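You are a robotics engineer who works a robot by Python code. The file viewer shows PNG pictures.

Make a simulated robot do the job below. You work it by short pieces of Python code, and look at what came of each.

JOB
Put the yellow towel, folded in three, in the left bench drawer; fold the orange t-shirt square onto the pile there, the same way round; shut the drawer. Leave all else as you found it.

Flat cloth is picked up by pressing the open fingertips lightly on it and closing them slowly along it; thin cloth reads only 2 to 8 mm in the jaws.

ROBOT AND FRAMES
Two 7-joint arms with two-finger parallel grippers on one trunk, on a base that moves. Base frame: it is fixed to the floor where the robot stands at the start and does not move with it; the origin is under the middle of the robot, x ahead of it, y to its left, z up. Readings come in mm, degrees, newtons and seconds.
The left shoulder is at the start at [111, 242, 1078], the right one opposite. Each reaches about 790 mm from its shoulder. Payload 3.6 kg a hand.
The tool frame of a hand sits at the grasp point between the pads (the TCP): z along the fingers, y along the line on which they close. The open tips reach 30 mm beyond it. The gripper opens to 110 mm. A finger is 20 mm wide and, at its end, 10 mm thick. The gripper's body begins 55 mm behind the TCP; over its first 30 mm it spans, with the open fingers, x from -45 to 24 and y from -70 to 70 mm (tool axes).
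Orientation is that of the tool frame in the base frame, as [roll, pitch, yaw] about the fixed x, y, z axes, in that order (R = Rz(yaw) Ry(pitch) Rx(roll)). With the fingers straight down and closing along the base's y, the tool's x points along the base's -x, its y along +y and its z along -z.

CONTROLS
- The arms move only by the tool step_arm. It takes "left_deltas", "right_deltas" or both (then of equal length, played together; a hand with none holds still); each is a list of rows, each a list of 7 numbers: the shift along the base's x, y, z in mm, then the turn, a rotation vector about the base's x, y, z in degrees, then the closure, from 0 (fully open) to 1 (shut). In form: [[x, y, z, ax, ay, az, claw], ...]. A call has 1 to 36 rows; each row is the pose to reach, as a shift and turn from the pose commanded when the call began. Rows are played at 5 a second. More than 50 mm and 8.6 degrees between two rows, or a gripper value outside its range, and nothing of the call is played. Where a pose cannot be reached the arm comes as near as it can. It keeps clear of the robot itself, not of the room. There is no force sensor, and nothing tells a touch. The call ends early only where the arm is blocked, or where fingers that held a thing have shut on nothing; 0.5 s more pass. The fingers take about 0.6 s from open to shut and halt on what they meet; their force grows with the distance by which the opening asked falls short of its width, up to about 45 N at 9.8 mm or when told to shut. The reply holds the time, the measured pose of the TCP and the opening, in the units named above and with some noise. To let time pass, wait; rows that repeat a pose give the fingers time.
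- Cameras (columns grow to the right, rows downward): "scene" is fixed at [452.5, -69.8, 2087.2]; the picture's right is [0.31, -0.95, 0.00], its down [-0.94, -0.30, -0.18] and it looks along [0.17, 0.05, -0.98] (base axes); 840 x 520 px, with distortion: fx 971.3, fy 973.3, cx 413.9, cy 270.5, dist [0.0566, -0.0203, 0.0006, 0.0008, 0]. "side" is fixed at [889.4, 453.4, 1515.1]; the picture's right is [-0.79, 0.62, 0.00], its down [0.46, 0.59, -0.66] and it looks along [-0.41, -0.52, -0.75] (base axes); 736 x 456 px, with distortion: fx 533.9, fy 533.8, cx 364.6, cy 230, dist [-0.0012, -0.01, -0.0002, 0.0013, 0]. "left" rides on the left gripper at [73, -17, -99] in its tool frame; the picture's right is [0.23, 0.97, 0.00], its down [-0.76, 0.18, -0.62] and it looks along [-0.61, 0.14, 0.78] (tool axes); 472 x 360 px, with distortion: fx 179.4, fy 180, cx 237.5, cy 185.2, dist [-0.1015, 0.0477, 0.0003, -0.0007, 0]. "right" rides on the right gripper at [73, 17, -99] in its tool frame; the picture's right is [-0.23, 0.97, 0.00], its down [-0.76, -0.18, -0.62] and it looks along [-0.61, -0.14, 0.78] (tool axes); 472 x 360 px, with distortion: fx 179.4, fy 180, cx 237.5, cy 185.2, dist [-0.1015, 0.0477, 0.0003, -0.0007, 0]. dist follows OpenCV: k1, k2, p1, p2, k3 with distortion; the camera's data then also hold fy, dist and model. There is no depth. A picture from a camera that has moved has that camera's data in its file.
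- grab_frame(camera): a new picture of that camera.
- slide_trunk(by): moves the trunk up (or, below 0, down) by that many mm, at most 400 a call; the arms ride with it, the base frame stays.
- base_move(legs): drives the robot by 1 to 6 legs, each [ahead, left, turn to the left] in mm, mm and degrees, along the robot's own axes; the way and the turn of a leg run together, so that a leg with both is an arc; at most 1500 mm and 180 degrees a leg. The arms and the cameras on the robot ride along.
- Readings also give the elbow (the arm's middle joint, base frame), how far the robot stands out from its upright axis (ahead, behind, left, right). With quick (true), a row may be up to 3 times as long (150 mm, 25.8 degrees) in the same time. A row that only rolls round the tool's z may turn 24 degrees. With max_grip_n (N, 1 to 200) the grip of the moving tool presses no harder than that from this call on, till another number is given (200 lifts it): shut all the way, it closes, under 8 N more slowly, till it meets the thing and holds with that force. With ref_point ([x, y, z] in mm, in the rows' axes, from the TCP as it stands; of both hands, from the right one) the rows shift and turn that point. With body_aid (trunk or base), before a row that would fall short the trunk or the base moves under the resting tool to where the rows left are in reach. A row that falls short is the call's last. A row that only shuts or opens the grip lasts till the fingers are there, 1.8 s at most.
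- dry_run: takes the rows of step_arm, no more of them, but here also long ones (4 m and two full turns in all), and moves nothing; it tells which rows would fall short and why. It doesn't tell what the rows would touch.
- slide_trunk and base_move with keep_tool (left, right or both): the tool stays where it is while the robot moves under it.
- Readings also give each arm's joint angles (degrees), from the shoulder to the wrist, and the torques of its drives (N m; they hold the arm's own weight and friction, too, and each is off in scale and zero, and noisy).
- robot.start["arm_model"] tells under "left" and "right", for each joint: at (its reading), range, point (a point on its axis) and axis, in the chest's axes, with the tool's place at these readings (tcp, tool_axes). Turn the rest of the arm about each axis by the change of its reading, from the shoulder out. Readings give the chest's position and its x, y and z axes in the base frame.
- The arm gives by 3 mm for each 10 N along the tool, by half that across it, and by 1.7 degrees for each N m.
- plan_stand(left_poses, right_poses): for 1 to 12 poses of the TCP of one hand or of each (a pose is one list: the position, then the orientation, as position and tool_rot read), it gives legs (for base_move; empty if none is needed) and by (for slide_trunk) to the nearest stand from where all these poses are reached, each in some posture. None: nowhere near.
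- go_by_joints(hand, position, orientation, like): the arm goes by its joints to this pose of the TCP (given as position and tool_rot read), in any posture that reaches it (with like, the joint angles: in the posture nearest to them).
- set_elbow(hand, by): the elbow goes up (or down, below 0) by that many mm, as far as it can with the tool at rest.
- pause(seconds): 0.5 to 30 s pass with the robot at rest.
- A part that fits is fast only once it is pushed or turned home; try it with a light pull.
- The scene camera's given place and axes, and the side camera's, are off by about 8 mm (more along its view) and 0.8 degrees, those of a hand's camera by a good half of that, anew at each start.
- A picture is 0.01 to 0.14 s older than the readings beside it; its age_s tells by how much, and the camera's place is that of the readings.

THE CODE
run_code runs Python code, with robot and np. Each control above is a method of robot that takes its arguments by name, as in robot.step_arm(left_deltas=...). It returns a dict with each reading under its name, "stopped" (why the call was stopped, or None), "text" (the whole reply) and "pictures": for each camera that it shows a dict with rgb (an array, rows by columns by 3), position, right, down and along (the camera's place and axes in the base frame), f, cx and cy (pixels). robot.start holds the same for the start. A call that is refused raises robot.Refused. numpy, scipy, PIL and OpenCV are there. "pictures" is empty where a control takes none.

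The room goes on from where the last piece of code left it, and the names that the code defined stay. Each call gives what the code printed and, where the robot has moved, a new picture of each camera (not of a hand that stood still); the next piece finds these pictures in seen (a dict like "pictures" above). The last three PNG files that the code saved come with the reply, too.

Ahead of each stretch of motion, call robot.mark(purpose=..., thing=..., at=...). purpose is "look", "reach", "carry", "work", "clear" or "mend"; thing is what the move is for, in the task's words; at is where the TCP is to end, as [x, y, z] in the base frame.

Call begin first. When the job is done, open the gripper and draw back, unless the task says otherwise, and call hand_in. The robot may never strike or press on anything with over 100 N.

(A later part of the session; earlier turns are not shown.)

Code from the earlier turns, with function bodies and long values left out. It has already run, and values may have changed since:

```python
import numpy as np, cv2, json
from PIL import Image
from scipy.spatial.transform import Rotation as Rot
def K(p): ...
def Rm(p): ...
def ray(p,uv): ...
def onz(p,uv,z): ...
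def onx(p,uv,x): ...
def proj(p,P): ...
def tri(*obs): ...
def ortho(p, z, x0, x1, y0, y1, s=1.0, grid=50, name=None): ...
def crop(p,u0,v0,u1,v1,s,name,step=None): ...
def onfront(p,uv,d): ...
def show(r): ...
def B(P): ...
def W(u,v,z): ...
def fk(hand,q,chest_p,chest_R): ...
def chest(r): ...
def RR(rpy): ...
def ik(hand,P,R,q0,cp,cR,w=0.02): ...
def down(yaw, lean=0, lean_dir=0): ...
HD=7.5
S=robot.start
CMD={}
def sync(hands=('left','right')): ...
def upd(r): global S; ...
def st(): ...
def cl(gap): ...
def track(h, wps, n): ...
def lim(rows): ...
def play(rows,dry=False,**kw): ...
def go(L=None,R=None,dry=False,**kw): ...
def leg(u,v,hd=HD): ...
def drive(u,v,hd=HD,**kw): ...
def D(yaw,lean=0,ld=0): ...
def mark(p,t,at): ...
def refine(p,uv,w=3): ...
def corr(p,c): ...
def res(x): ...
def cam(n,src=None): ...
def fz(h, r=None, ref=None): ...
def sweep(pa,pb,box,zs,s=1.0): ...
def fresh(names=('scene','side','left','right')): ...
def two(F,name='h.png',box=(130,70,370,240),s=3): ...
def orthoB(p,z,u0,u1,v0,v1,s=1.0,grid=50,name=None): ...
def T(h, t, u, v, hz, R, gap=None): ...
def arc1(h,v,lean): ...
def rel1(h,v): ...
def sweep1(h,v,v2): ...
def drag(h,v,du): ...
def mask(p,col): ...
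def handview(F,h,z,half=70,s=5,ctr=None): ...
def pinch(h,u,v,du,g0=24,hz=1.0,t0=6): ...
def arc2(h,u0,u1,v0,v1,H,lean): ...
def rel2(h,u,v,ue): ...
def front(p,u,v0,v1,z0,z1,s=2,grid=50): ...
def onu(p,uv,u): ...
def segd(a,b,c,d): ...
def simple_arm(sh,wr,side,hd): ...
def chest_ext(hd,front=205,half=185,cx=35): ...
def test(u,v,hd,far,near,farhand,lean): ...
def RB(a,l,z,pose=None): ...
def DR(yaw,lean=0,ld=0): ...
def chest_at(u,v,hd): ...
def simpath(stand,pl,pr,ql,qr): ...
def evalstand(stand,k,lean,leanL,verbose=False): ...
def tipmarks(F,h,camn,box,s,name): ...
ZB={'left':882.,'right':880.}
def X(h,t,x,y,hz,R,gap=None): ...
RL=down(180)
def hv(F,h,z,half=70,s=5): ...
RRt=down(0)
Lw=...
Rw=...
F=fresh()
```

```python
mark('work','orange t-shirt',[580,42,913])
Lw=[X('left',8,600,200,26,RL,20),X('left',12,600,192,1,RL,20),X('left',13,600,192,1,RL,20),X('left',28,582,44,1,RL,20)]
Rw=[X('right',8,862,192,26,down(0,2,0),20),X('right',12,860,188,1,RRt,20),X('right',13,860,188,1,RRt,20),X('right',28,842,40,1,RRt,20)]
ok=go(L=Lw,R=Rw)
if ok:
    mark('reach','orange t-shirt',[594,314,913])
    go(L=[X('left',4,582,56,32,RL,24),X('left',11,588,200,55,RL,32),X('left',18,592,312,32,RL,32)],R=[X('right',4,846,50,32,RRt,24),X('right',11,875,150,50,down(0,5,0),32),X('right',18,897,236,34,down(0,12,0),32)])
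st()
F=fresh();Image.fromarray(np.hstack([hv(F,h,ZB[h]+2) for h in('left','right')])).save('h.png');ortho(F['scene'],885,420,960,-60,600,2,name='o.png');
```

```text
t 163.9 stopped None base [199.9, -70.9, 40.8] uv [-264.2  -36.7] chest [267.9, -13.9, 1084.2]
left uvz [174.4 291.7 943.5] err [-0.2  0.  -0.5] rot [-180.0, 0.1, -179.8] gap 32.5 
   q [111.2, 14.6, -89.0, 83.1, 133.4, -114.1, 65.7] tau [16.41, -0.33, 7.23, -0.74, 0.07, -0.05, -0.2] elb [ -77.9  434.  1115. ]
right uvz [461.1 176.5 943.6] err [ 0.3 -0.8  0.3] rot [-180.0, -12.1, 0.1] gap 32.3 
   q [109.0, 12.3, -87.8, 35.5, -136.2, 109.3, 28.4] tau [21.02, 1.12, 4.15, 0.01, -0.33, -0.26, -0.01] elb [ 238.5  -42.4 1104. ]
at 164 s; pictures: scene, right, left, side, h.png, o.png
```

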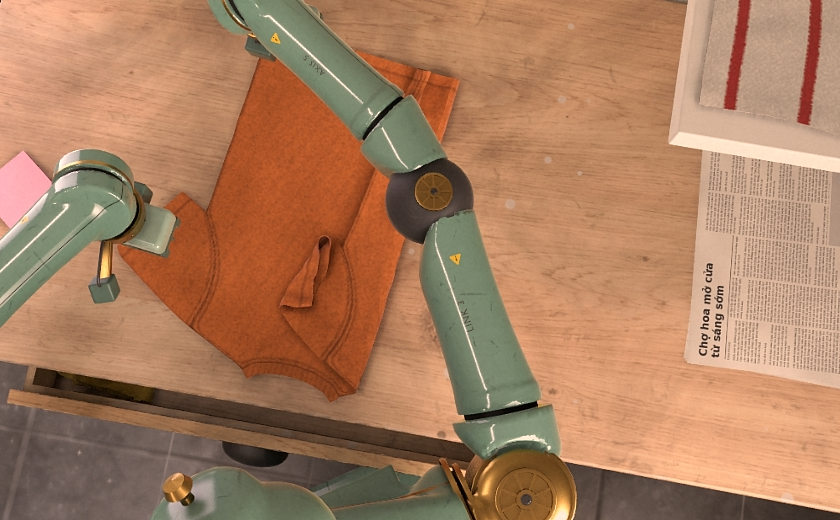

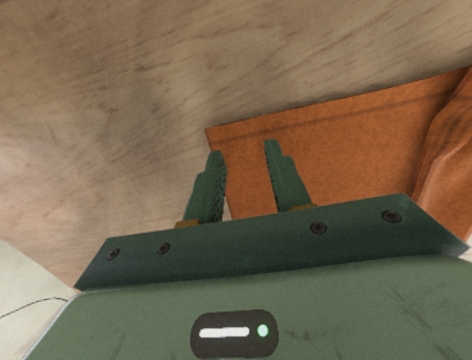

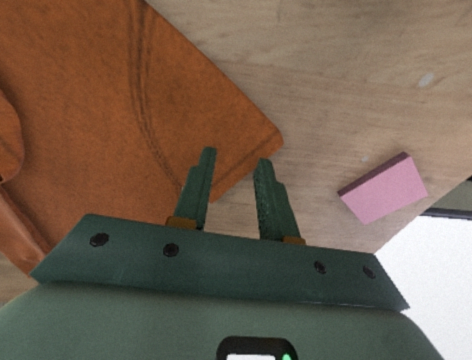

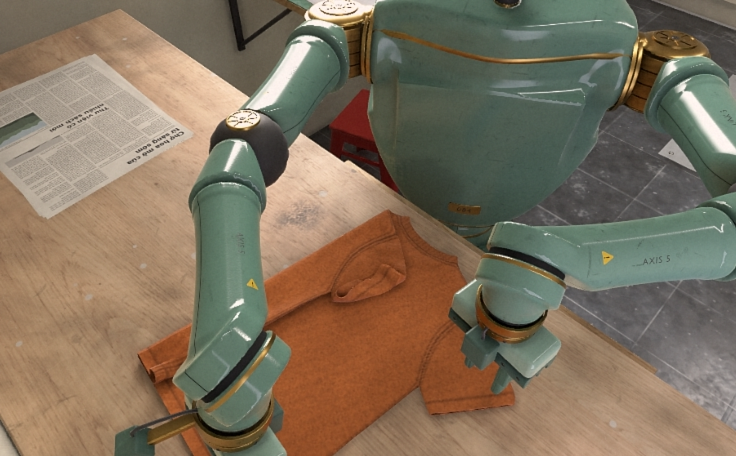

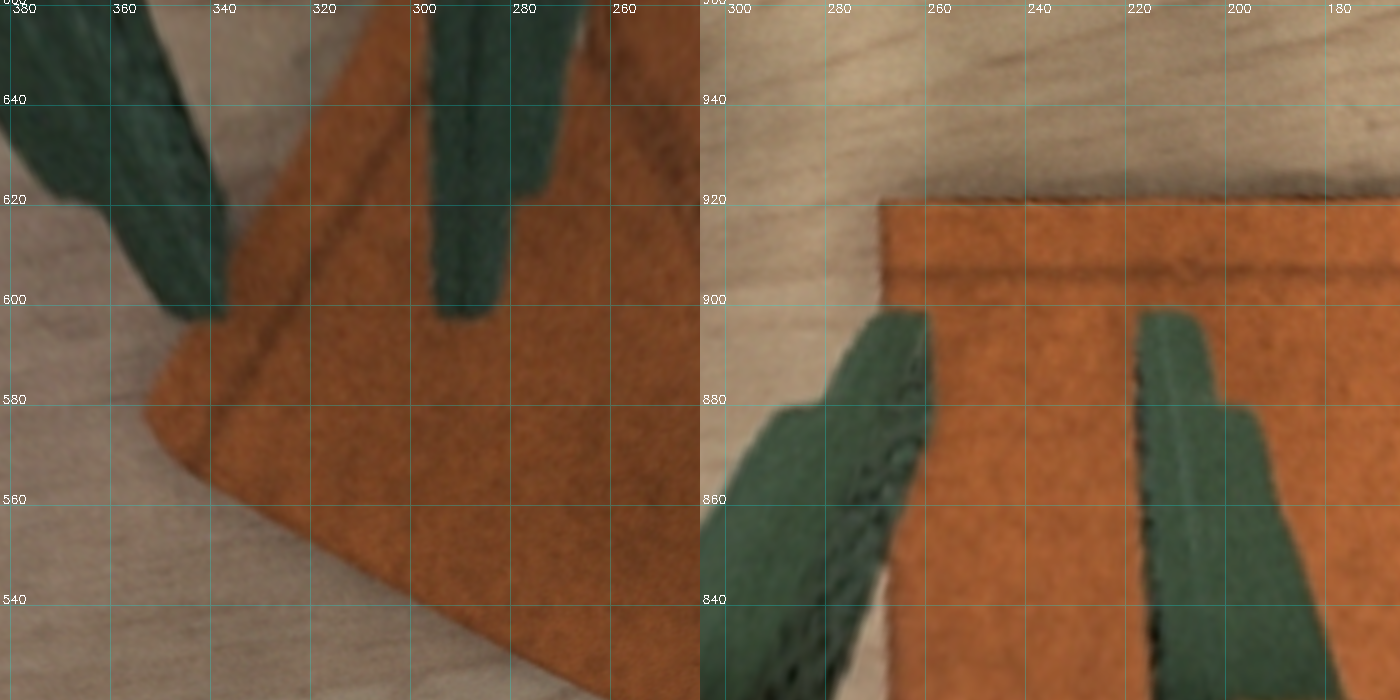

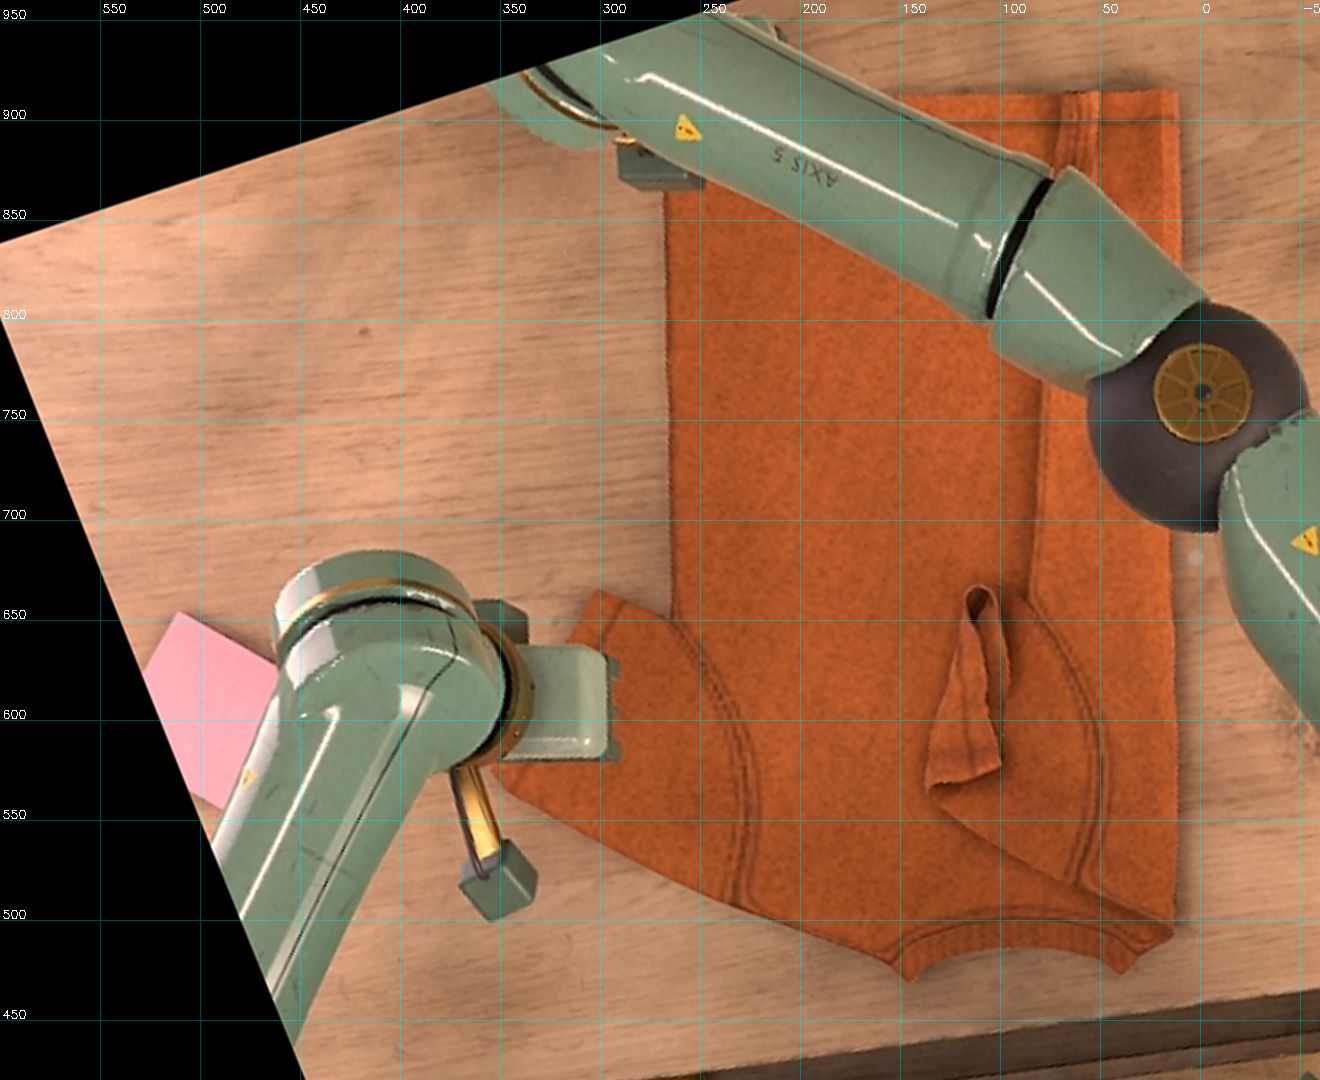

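```python
R12=down(0,12,0)
go(L=[X('left',3,591,314,14,RL),X('left',7,590,315,0,RL)],R=[X('right',3,901,243,16,R12),X('right',7,903,245,1.5,R12)])
print([(np.array(S[h+'_position'])-CMD[h][0]).round(1) for h in('left','right')])
go(L=[X('left',7,590,303,0,RL,0),X('left',8,590,303,0,RL,0)],R=[X('right',7,903,233,1.5,R12,0),X('right',8,903,233,1.5,R12,0)]);st()
F=fresh();two(F,box=(160,70,320,200),s=4);ortho(F['scene'],885,420,960,-60,600,2,name='o.png');
```

```text
[array([-0.4, -0.4,  1.9]), array([-0.1, -1.6,  2.4])]
t 168.2 stopped None base [199.8, -70.9, 40.8] uv [-264.3  -36.7] chest [266.9, -13.9, 1084.1]
left uvz [170.8 283.3 913.6] err [-0.6  0.2  1.6] rot [179.8, 0.3, -179.9] gap 2.2 
   q [107.0, 14.5, -88.6, 85.2, 128.5, -112.4, 66.8] tau [13.54, -1.0, 5.85, 0.12, 0.37, 0.19, -0.2] elb [ -75.9  434.6 1091.9]
right uvz [466.  173.5 912.8] err [-0.4 -0.2  2. ] rot [-180.0, -12.2, 0.1] gap 3.5 
   q [105.9, 12.7, -87.3, 35.2, -136.0, 105.4, 29.9] tau [19.26, 1.58, 3.5, -0.19, -0.23, -0.03, -0.05] elb [ 240.4  -43.9 1086.9]
at 168 s; pictures: scene, right, left, side, h.png, o.png
```

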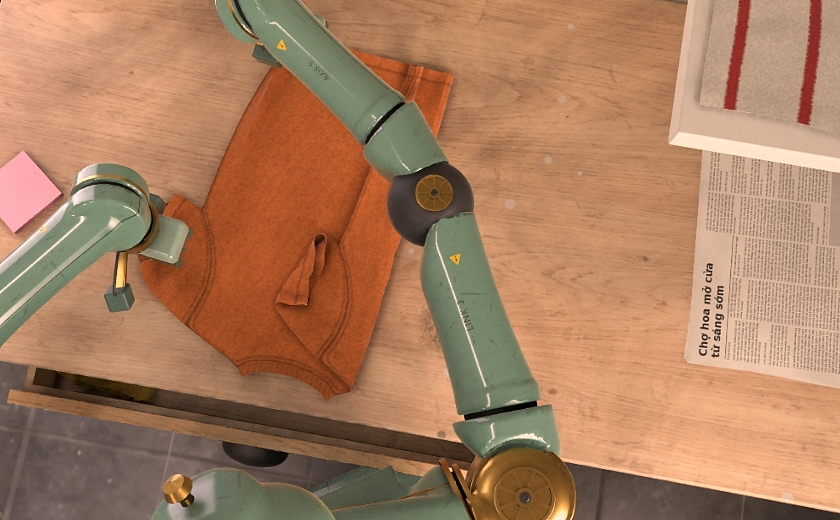

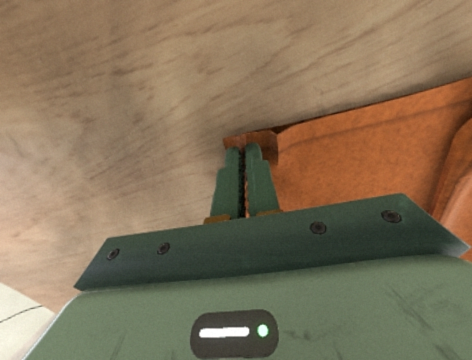

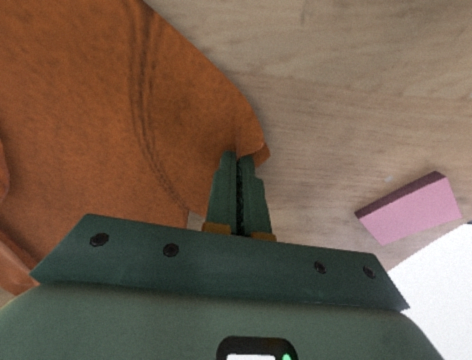

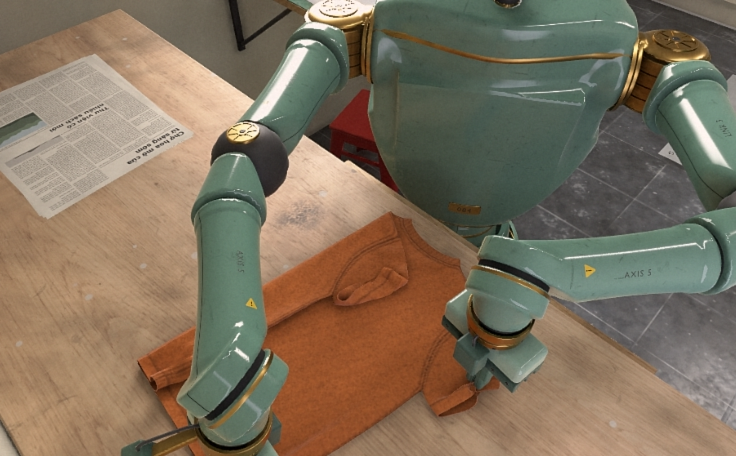

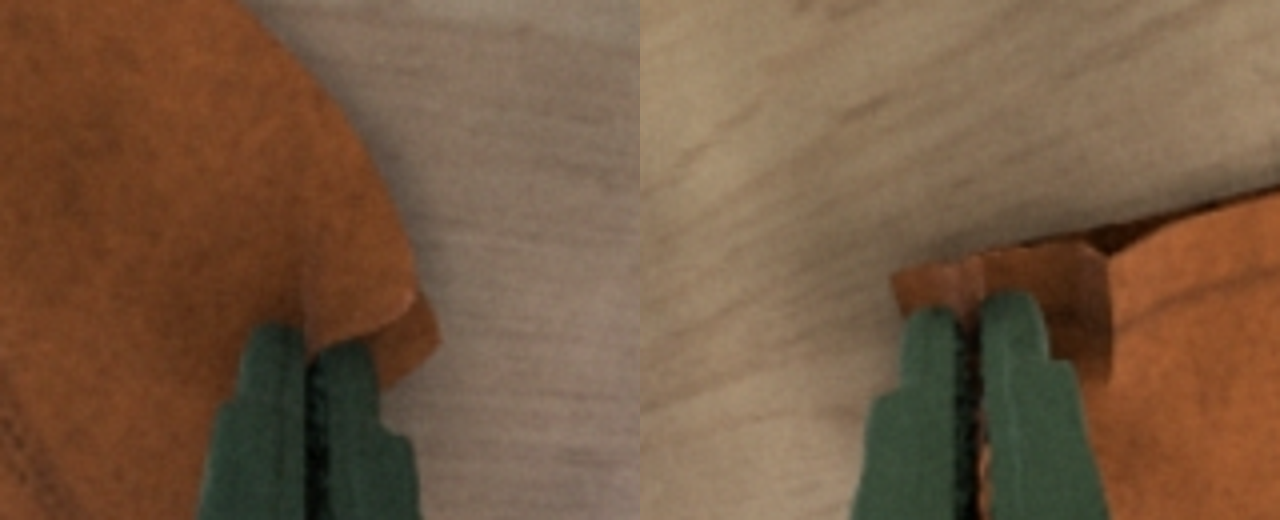

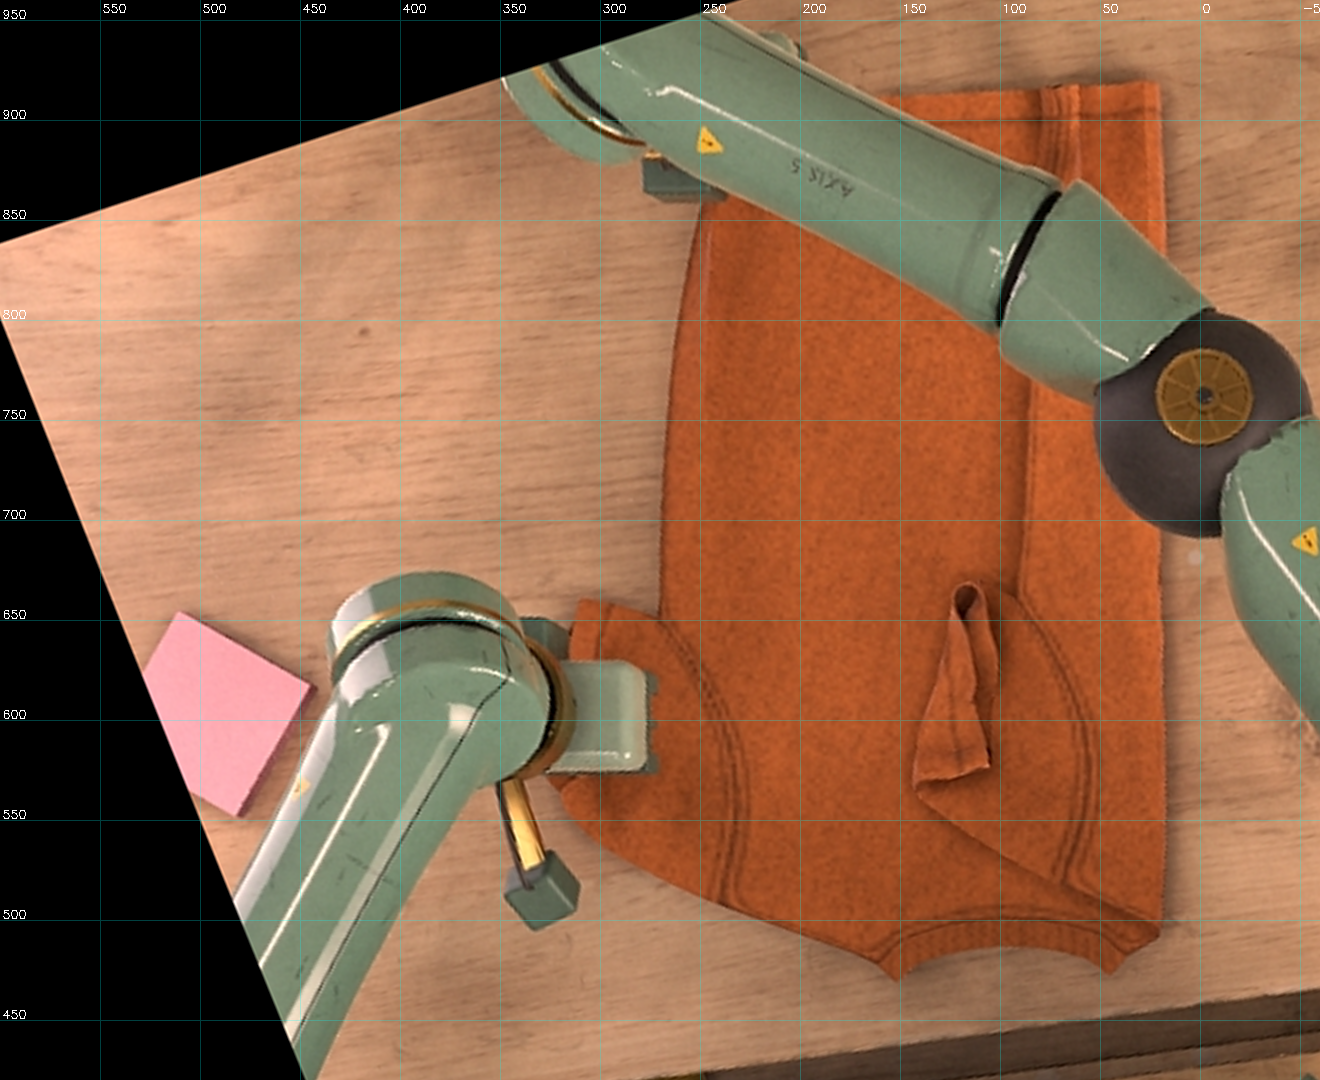

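```python
mark('work','orange t-shirt',[590,95,928])
Lw=[X('left',4,590,288,42,RL),X('left',10,590,210,96,RL),X('left',16,591,130,68,RL),X('left',21,592,95,17,RL)]
Rw=[X('right',4,903,228,18,R12),X('right',10,903,198,36,down(0,9,0)),X('right',16,903,167,28,down(0,6,0)),X('right',21,903,154,13,down(0,4,0))]
go(L=Lw,R=Rw);st()
F=fresh();two(F,box=(130,50,350,220),s=3);ortho(F['scene'],886,420,960,-160,400,2,name='o.png');crop(F['side'],110,180,500,456,3,'s.png')
```

```text
t 172.9 stopped None base [199.9, -70.9, 40.8] uv [-264.2  -36.7] chest [267.7, -14.2, 1084.3]
left uvz [146.6  76.  928.1] err [ 0.4 -0.5 -0.9] rot [-180.0, -0.1, -180.0] gap 2.2 
   q [114.9, -10.1, -92.6, 86.2, 133.2, -104.6, 87.7] tau [12.89, 1.95, 7.03, -0.84, 0.15, 0.07, -0.17] elb [ -12.7  317.2 1132.1]
right uvz [460.8  93.6 923.3] err [ 0.7 -1.1  0.4] rot [-179.9, -3.9, 0.3] gap 3.5 
   q [107.1, 29.6, -87.4, 53.6, -131.2, 113.0, 27.3] tau [20.16, 0.5, 5.38, -0.19, -0.15, -0.09, -0.03] elb [ 268.2 -131.3 1093. ]
at 173 s; pictures: scene, right, left, side, h.png, o.png, s.png
```

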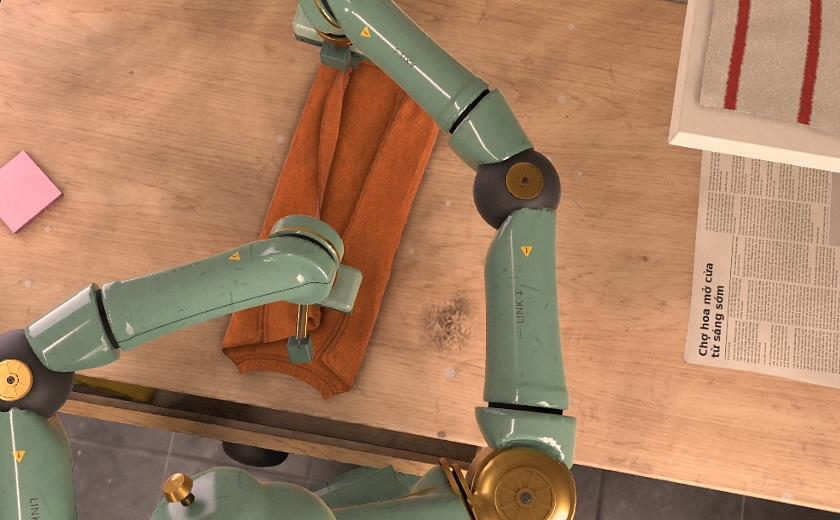

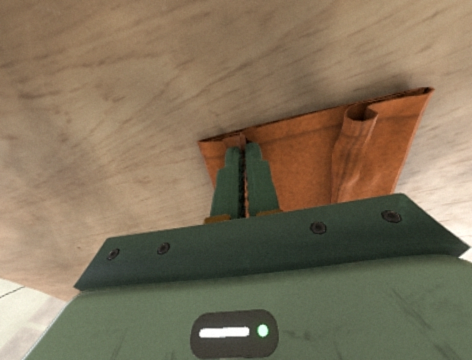

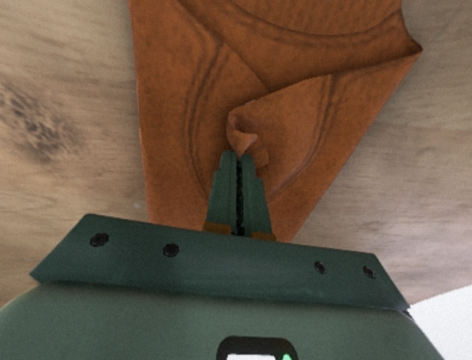

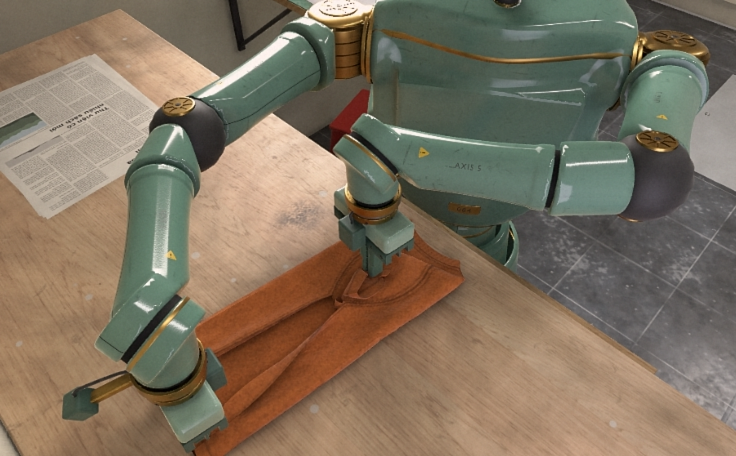

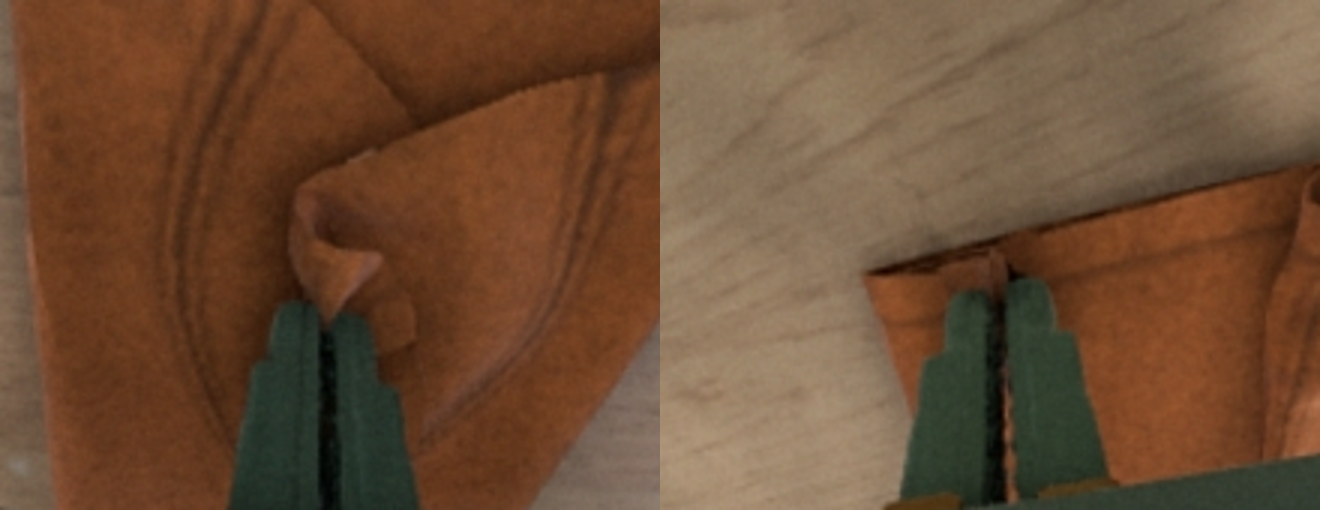

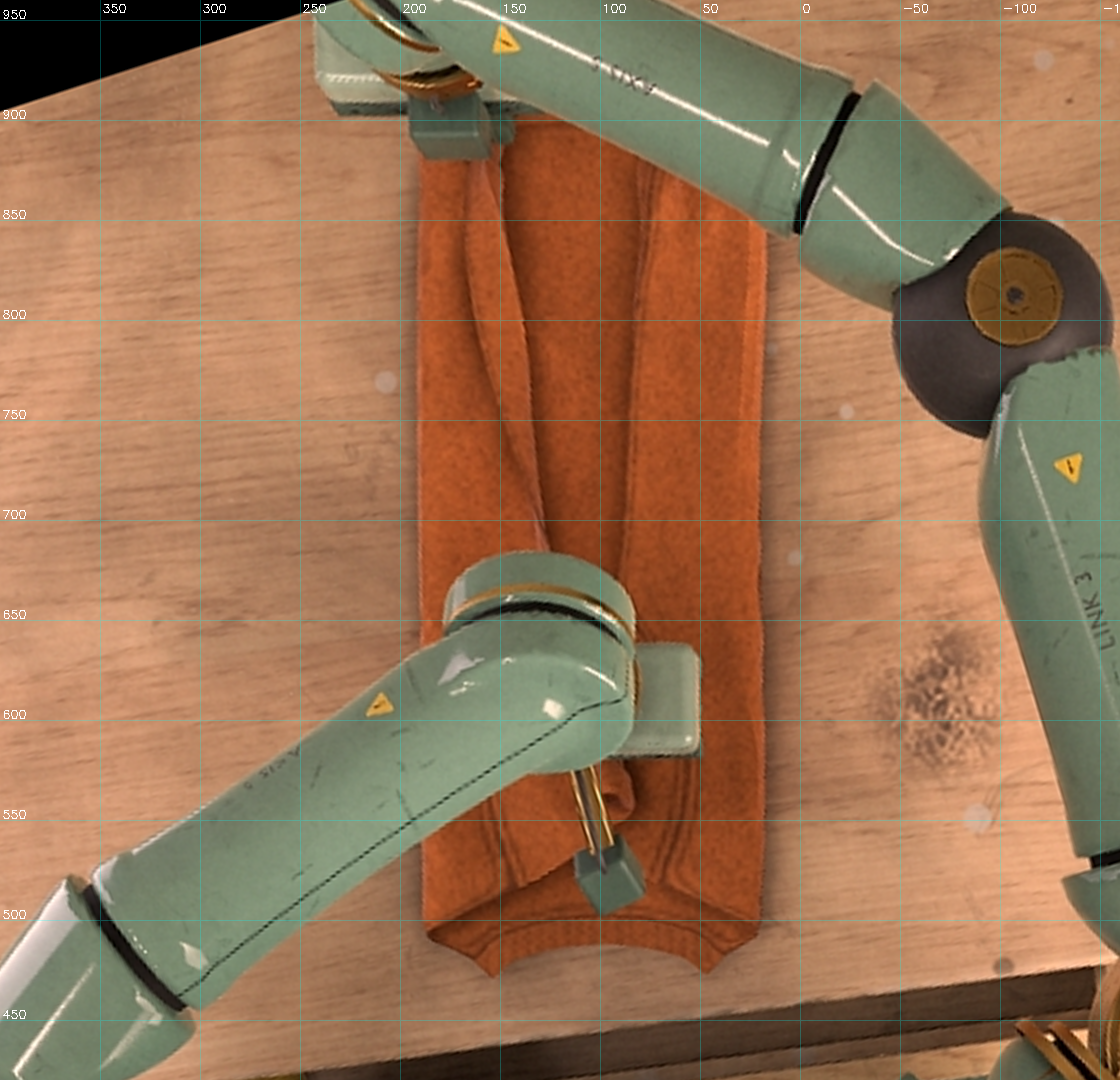

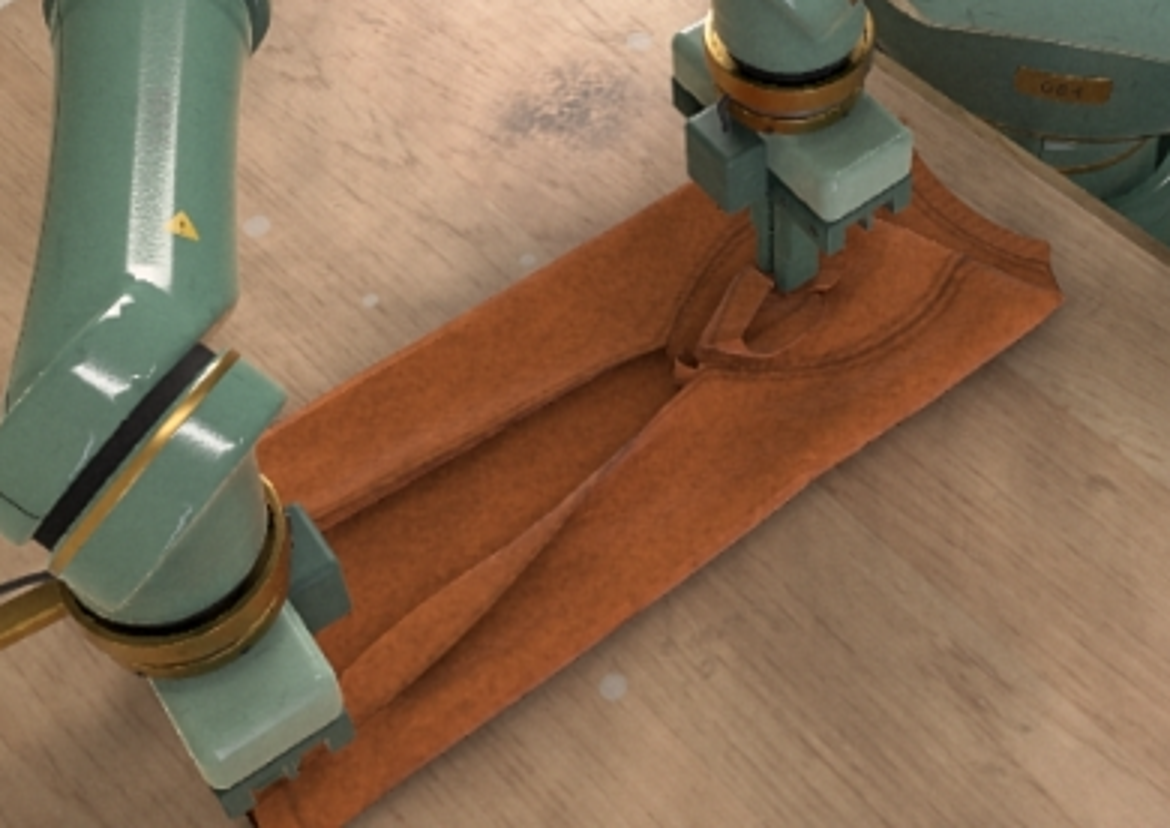

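```python
mark('clear','orange t-shirt',[580,70,990])
R4=down(0,2,0)
Lw=[X('left',2,592,93,14,RL,10),X('left',5,592,76,12,RL,20),X('left',10,592,48,11,RL,20),X('left',16,560,110,80,RL,34)]
Rw=[X('right',2,903,152,9,R4,10),X('right',5,903,134,7.5,R4,20),X('right',10,903,104,7.5,R4,20),X('right',16,850,50,80,down(-12),34)]
go(L=Lw,R=Rw);st()
F=fresh();two(F,box=(130,30,380,220),s=3);ortho(F['scene'],886,420,960,-160,400,2,name='o.png');crop(F['side'],110,180,500,456,3,'s.png')
```

```text
t 176.9 stopped None base [199.9, -70.9, 40.8] uv [-264.2  -36.7] chest [267.9, -13.9, 1083.6]
left uvz [116.5  95.6 992.1] err [0.  0.  0.1] rot [-179.9, 0.0, 179.9] gap 35.0 
   q [123.0, -3.8, -88.1, 93.6, 143.0, -108.6, 91.5] tau [12.44, 1.87, 6.84, -2.15, 0.14, -0.02, -0.18] elb [ -34.4  343.4 1176.1]
right uvz [396.5  -2.6 990.7] err [ 0.4 -0.8  0.7] rot [180.0, -0.2, -12.0] gap 33.8 
   q [113.5, 51.3, -84.4, 85.0, -132.2, 129.1, 40.8] tau [15.74, -0.83, 6.58, -0.55, -0.05, -0.11, -0.07] elb [ 262.5 -251.4 1114.9]
at 177 s; pictures: scene, right, left, side, h.png, o.png, s.png
```

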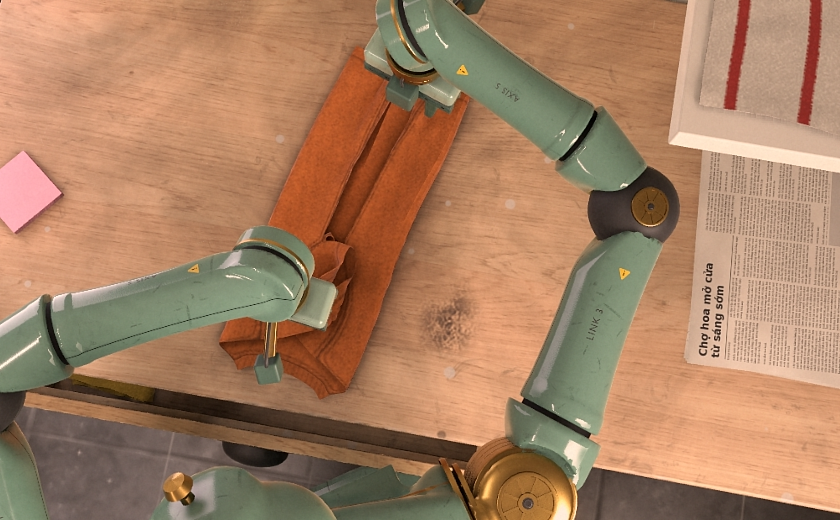

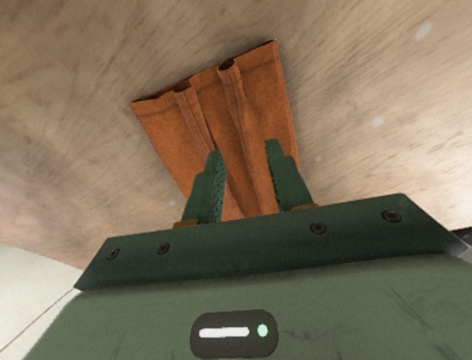

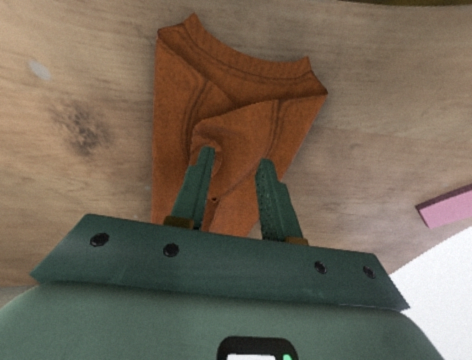

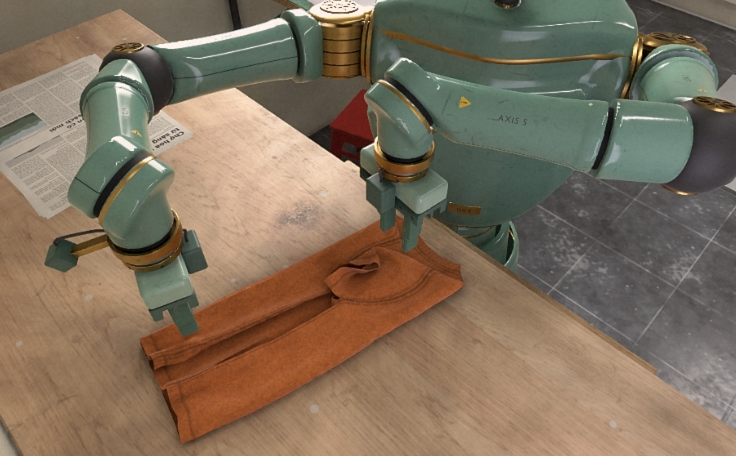

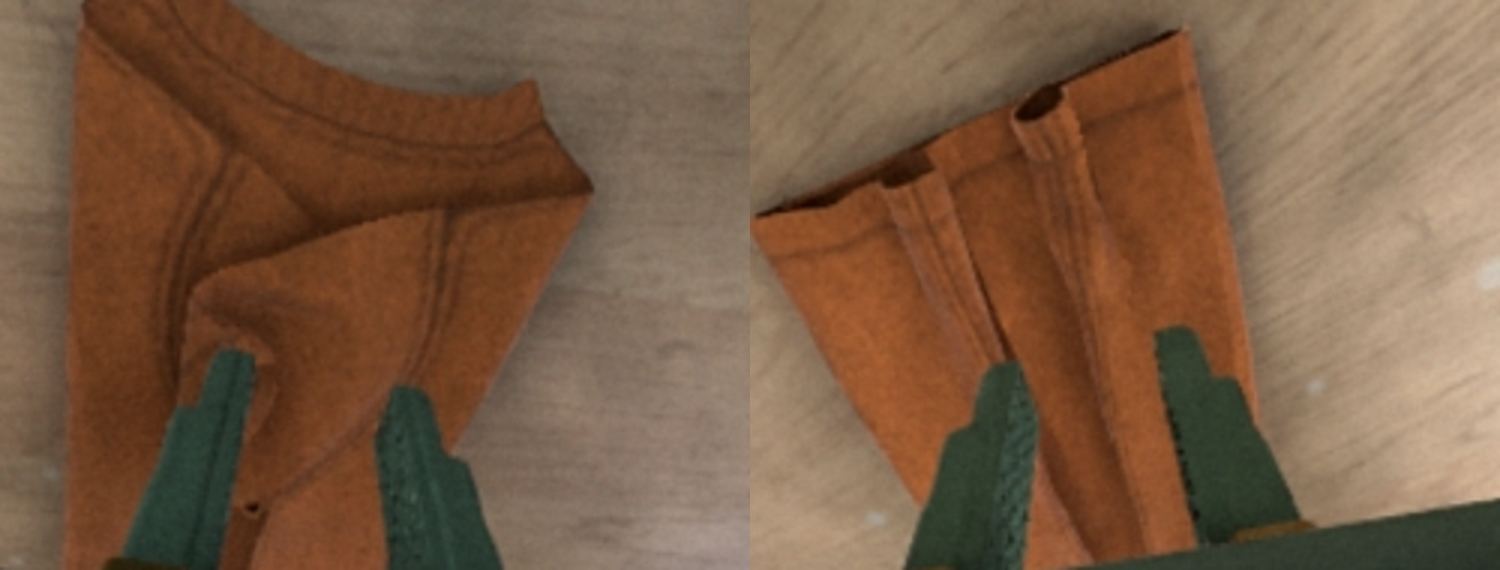

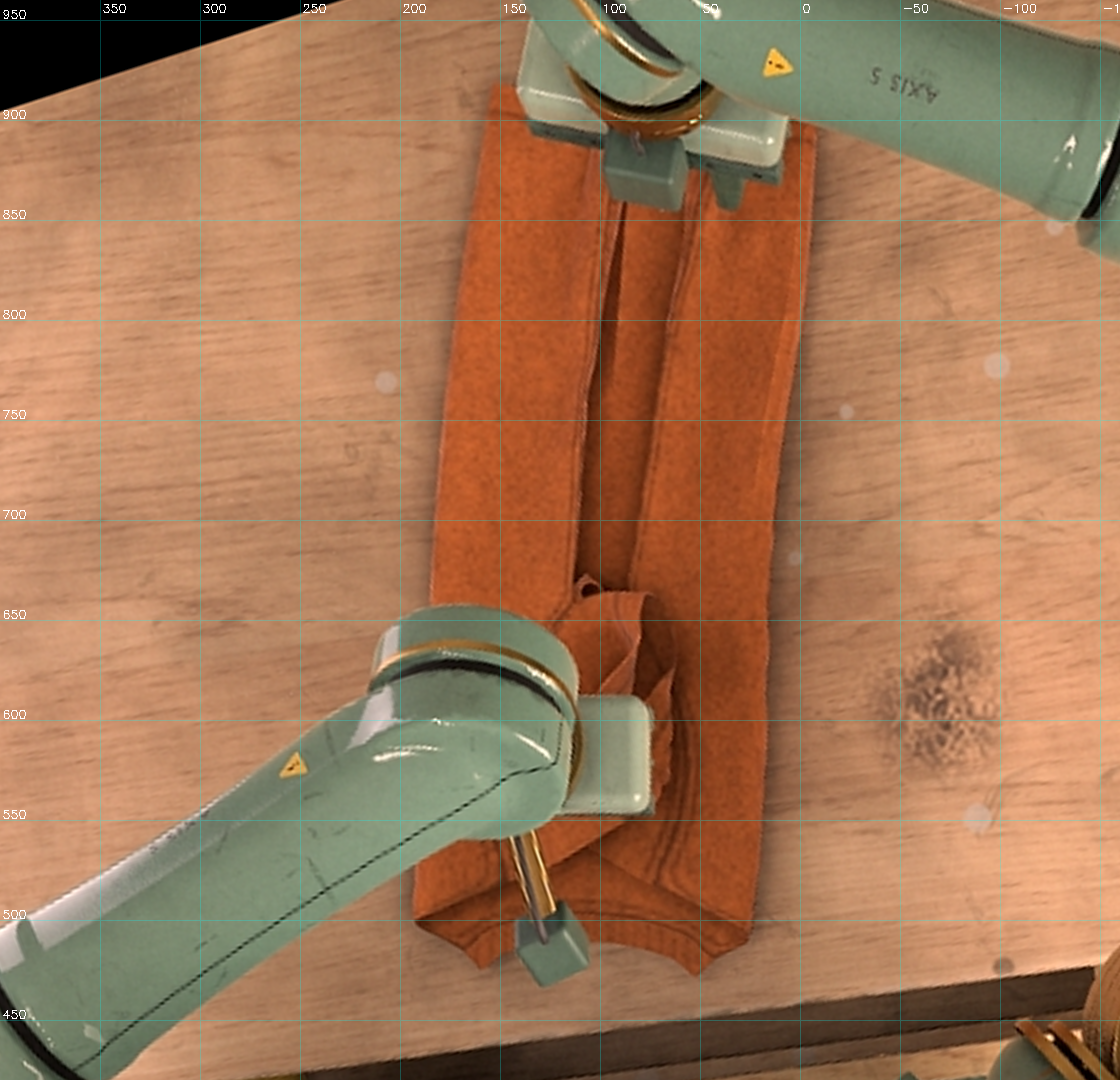

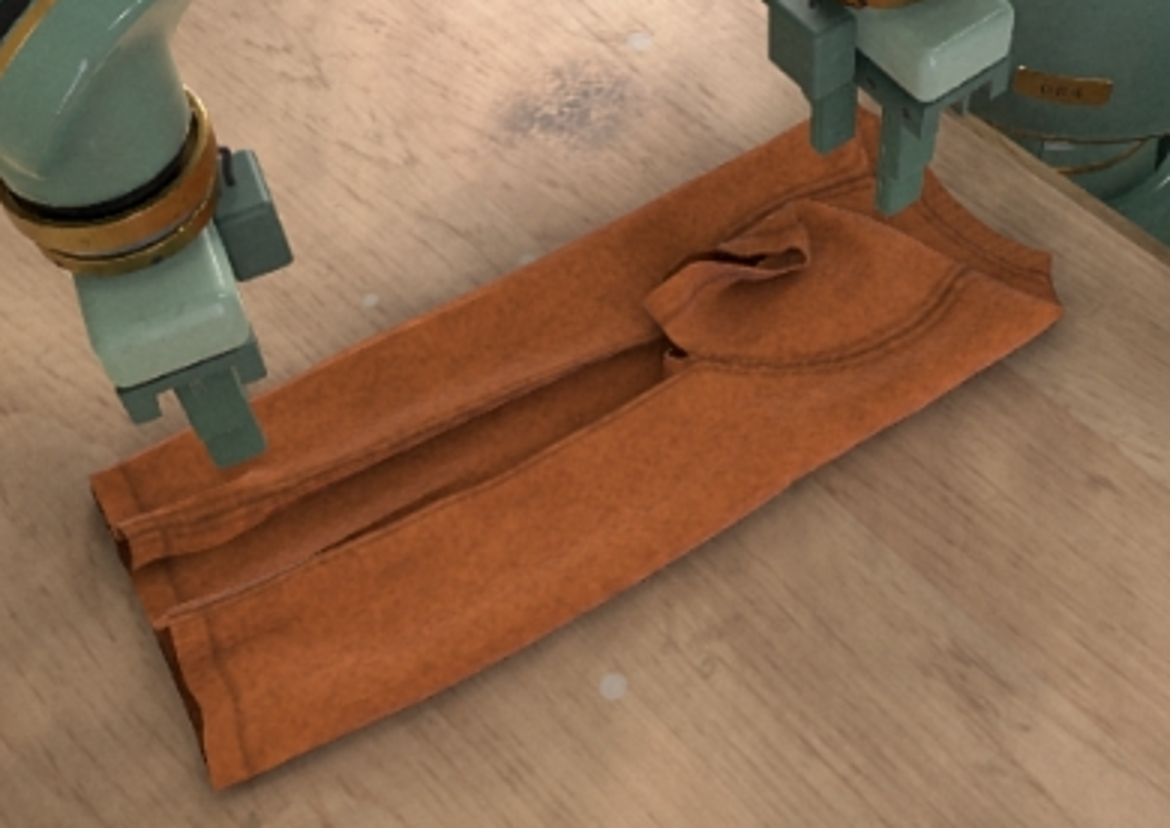

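```python
C0=np.array([475,106.]);AX=np.radians(-4.2)
def SP(s,t): return C0+s*np.array([np.cos(AX),np.sin(AX)])+t*np.array([-np.sin(AX),np.cos(AX)])
def HR(h,axis,lean=0,splay=0):
    # closing along 'axis' (base heading), camera outward; splay leans the wrist outward; lean points the fingers along the axis
    sg=1 if h=='left' else -1
    R=down(axis+90*sg,splay,axis-90*sg)
    return Rot.from_rotvec(np.radians(lean)*np.array([np.sin(np.radians(axis)),-np.cos(np.radians(axis)),0]))*R
a=-4.2
seq=[(52,4,0),(10,80,0),(-72,130,0),(30,150,0),(130,110,0),(180,22,0)]
for stand in((-400,150,0),(-410,170,-6)):
    print(stand)
    simpath(stand,[(np.r_[SP(s,70),882+z],HR('left',a,l,6)) for s,z,l in seq],[(np.r_[SP(s,-70),880+z],HR('right',a,l,6)) for s,z,l in seq],[110,25,-80,115,140,-125,40],[112,30,-85,115,-115,115,140])
seq=[(85,890),(60,1080),(-45,960),(-150,850),(-232,775)]
for stand in((-580,170,0),(-610,190,0)):
    print(stand)
    simpath(stand,[(W(u,(100 if u>0 else 197)+66,z),HR('left',HD,0,6)) for u,z in seq],[(W(u,(100 if u>0 else 197)-66,z),HR('right',HD,0,6)) for u,z in seq],[105,10,-75,60,125,-125,10],[112,15,-95,60,-115,110,100])
```

```text
(-400, 150, 0)
[  96.   16.  -74.   97.  127. -122.   19.] 0 [ 105.   40.  -86.  117. -121.  107.  144.] 0 sep 146 elbz 1038 1082
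[ 108.   19.  -75.  104.  141. -123.   28.] 0 [ 114.   40.  -80.  122. -114.  115.  148.] 0 sep 146 elbz 1103 1123
[ 119.   23.  -74.  118.  153. -119.   38.] 0 [ 118.   36.  -70.  132. -106.  120.  161.] 0 sep 146 elbz 1158 1152
[ 118.   16.  -74.   93.  152. -128.   26.] 0 [ 123.   38.  -79.  112. -110.  122.  138.] 0 sep 146 elbz 1155 1166
[ 111.    6.  -73.   66.  140. -131.    9.] 0 [ 119.   35.  -87.   93. -114.  117.  123.] 0 sep 146 elbz 1120 1149
[ 102.   -1.  -73.   50.  123. -121.  -10.] 0 [ 110.   32.  -89.   84. -118.  107.  120.] 0 sep 146 elbz 1073 1102
(-410, 170, -6)
[  96.   22.  -74.   99.  127. -121.   22.] 0 [ 106.   33.  -87.  109. -120.  106.  138.] 0 sep 146 elbz 1040 1085
[ 108.   24.  -75.  107.  142. -122.   31.] 0 [ 114.   34.  -81.  115. -114.  114.  141.] 0 sep 146 elbz 1104 1127
[ 119.   27.  -74.  120.  153. -119.   41.] 0 [ 119.   32.  -72.  126. -107.  119.  153.] 0 sep 146 elbz 1159 1154
[ 118.   21.  -75.   96.  153. -128.   29.] 0 [ 123.   32.  -81.  105. -110.  121.  131.] 0 sep 146 elbz 1155 1171
[ 111.   12.  -73.   70.  141. -131.   12.] 0 [ 120.   26.  -88.   83. -114.  116.  116.] 0 sep 146 elbz 1118 1154
[ 101.    6.  -72.   56.  124. -121.   -5.] 0 [ 110.   22.  -90.   73. -116.  106.  112.] 0 sep 146 elbz 1068 1105
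(-580, 170, 0)
[ 104.  -10.  -74.   27.  118. -114.  -17.] 0 [ 110.   18.  -94.   54. -114.  106.   93.] 0 sep 138 elbz 1083 1102
[ 125.  -17.  -62.   11.  132. -140.   -5.] 10 [ 131.   13.  -99.   44. -111.  129.   77.] 0 sep 138 elbz 1191 1210
[ 116.  -15.  -68.    2.  136. -147.  -12.] 127 [ 114.   20.  -84.   88. -117.  115.  122.] 0 sep 138 elbz 1148 1129
[ 102.  -21.  -84.    2.  140. -136.  -17.] 219 [  98.   25.  -85.  117. -129.  107.  146.] 0 sep 134 elbz 1066 1048
[  87.  -23.  -91.    2.  133. -123.  -23.] 272 [  88.   25.  -92.  130. -143.  105.  161.] 0 sep 132 elbz 993 990
(-610, 190, 0)
[ 106.  -17.  -72.   11.  113. -108.  -27.] 25 [ 109.   12.  -95.   37. -113.  107.   81.] 0 sep 138 elbz 1093 1100
[ 123.  -18.  -51.   11.  116. -135.   -9.] 38 [ 128.   -0. -105.   12. -117.  138.   52.] 1 sep 138 elbz 1187 1193
[ 116.  -17.  -56.    2.  119. -140.  -16.] 97 [ 109.   19.  -78.   82. -127.  122.  112.] 0 sep 138 elbz 1150 1109
[ 102.  -22.  -69.    2.  122. -132.  -18.] 189 [  92.   27.  -77.  112. -136.  116.  134.] 0 sep 134 elbz 1075 1021
[  89.  -23.  -90.    2.  132. -120.  -25.] 243 [  81.   29.  -83.  127. -147.  112.  148.] 0 sep 134 elbz 1001 964
at 177 s; pictures: none, as the robot has not moved
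```

```python
mark('reach','orange t-shirt',np.r_[SP(52,70),914])
drive(-400,145,HD);st()
F=fresh();ortho(F['scene'],886,420,960,-160,400,2,name='o.png')
a=-4.2
Lw=[X('left',16,*SP(52,70),34,HR('left',a,0,6),32)];Rw=[X('right',16,*SP(52,-70),34,HR('right',a,0,6),32)]
go(L=Lw,R=Rw,dry=True)
```

```text
t 179.1 stopped None base [40.8, 89.1, 7.5] uv [-401.   142.7] chest [132.0, 99.5, 1083.6]
left uvz [ -7.7  42.8 991.8] err [0. 0. 0.] rot [-180.0, 0.0, 146.4] gap 35.0 
   q [122.9, -3.9, -88.2, 93.7, 142.9, -108.6, 91.6] tau [12.26, 1.97, 7.1, -1.8, 0.02, 0.06, -0.09] elb [   3.4  332.4 1176.1]
right uvz [ 171.9 -193.   990.8] err [0. 0. 0.] rot [180.0, -0.2, -45.4] gap 33.8 
   q [113.5, 51.3, -84.4, 85.0, -132.2, 129.1, 40.8] tau [16.44, -0.95, 6.82, -0.67, -0.1, -0.06, 0.0] elb [ -76.4 -326.9 1115.1]
DRY {'left': (15.6, 5.7), 'right': (22.6, 4.6)} every row is in reach
at 179 s; pictures: scene, right, left, side, o.png
```

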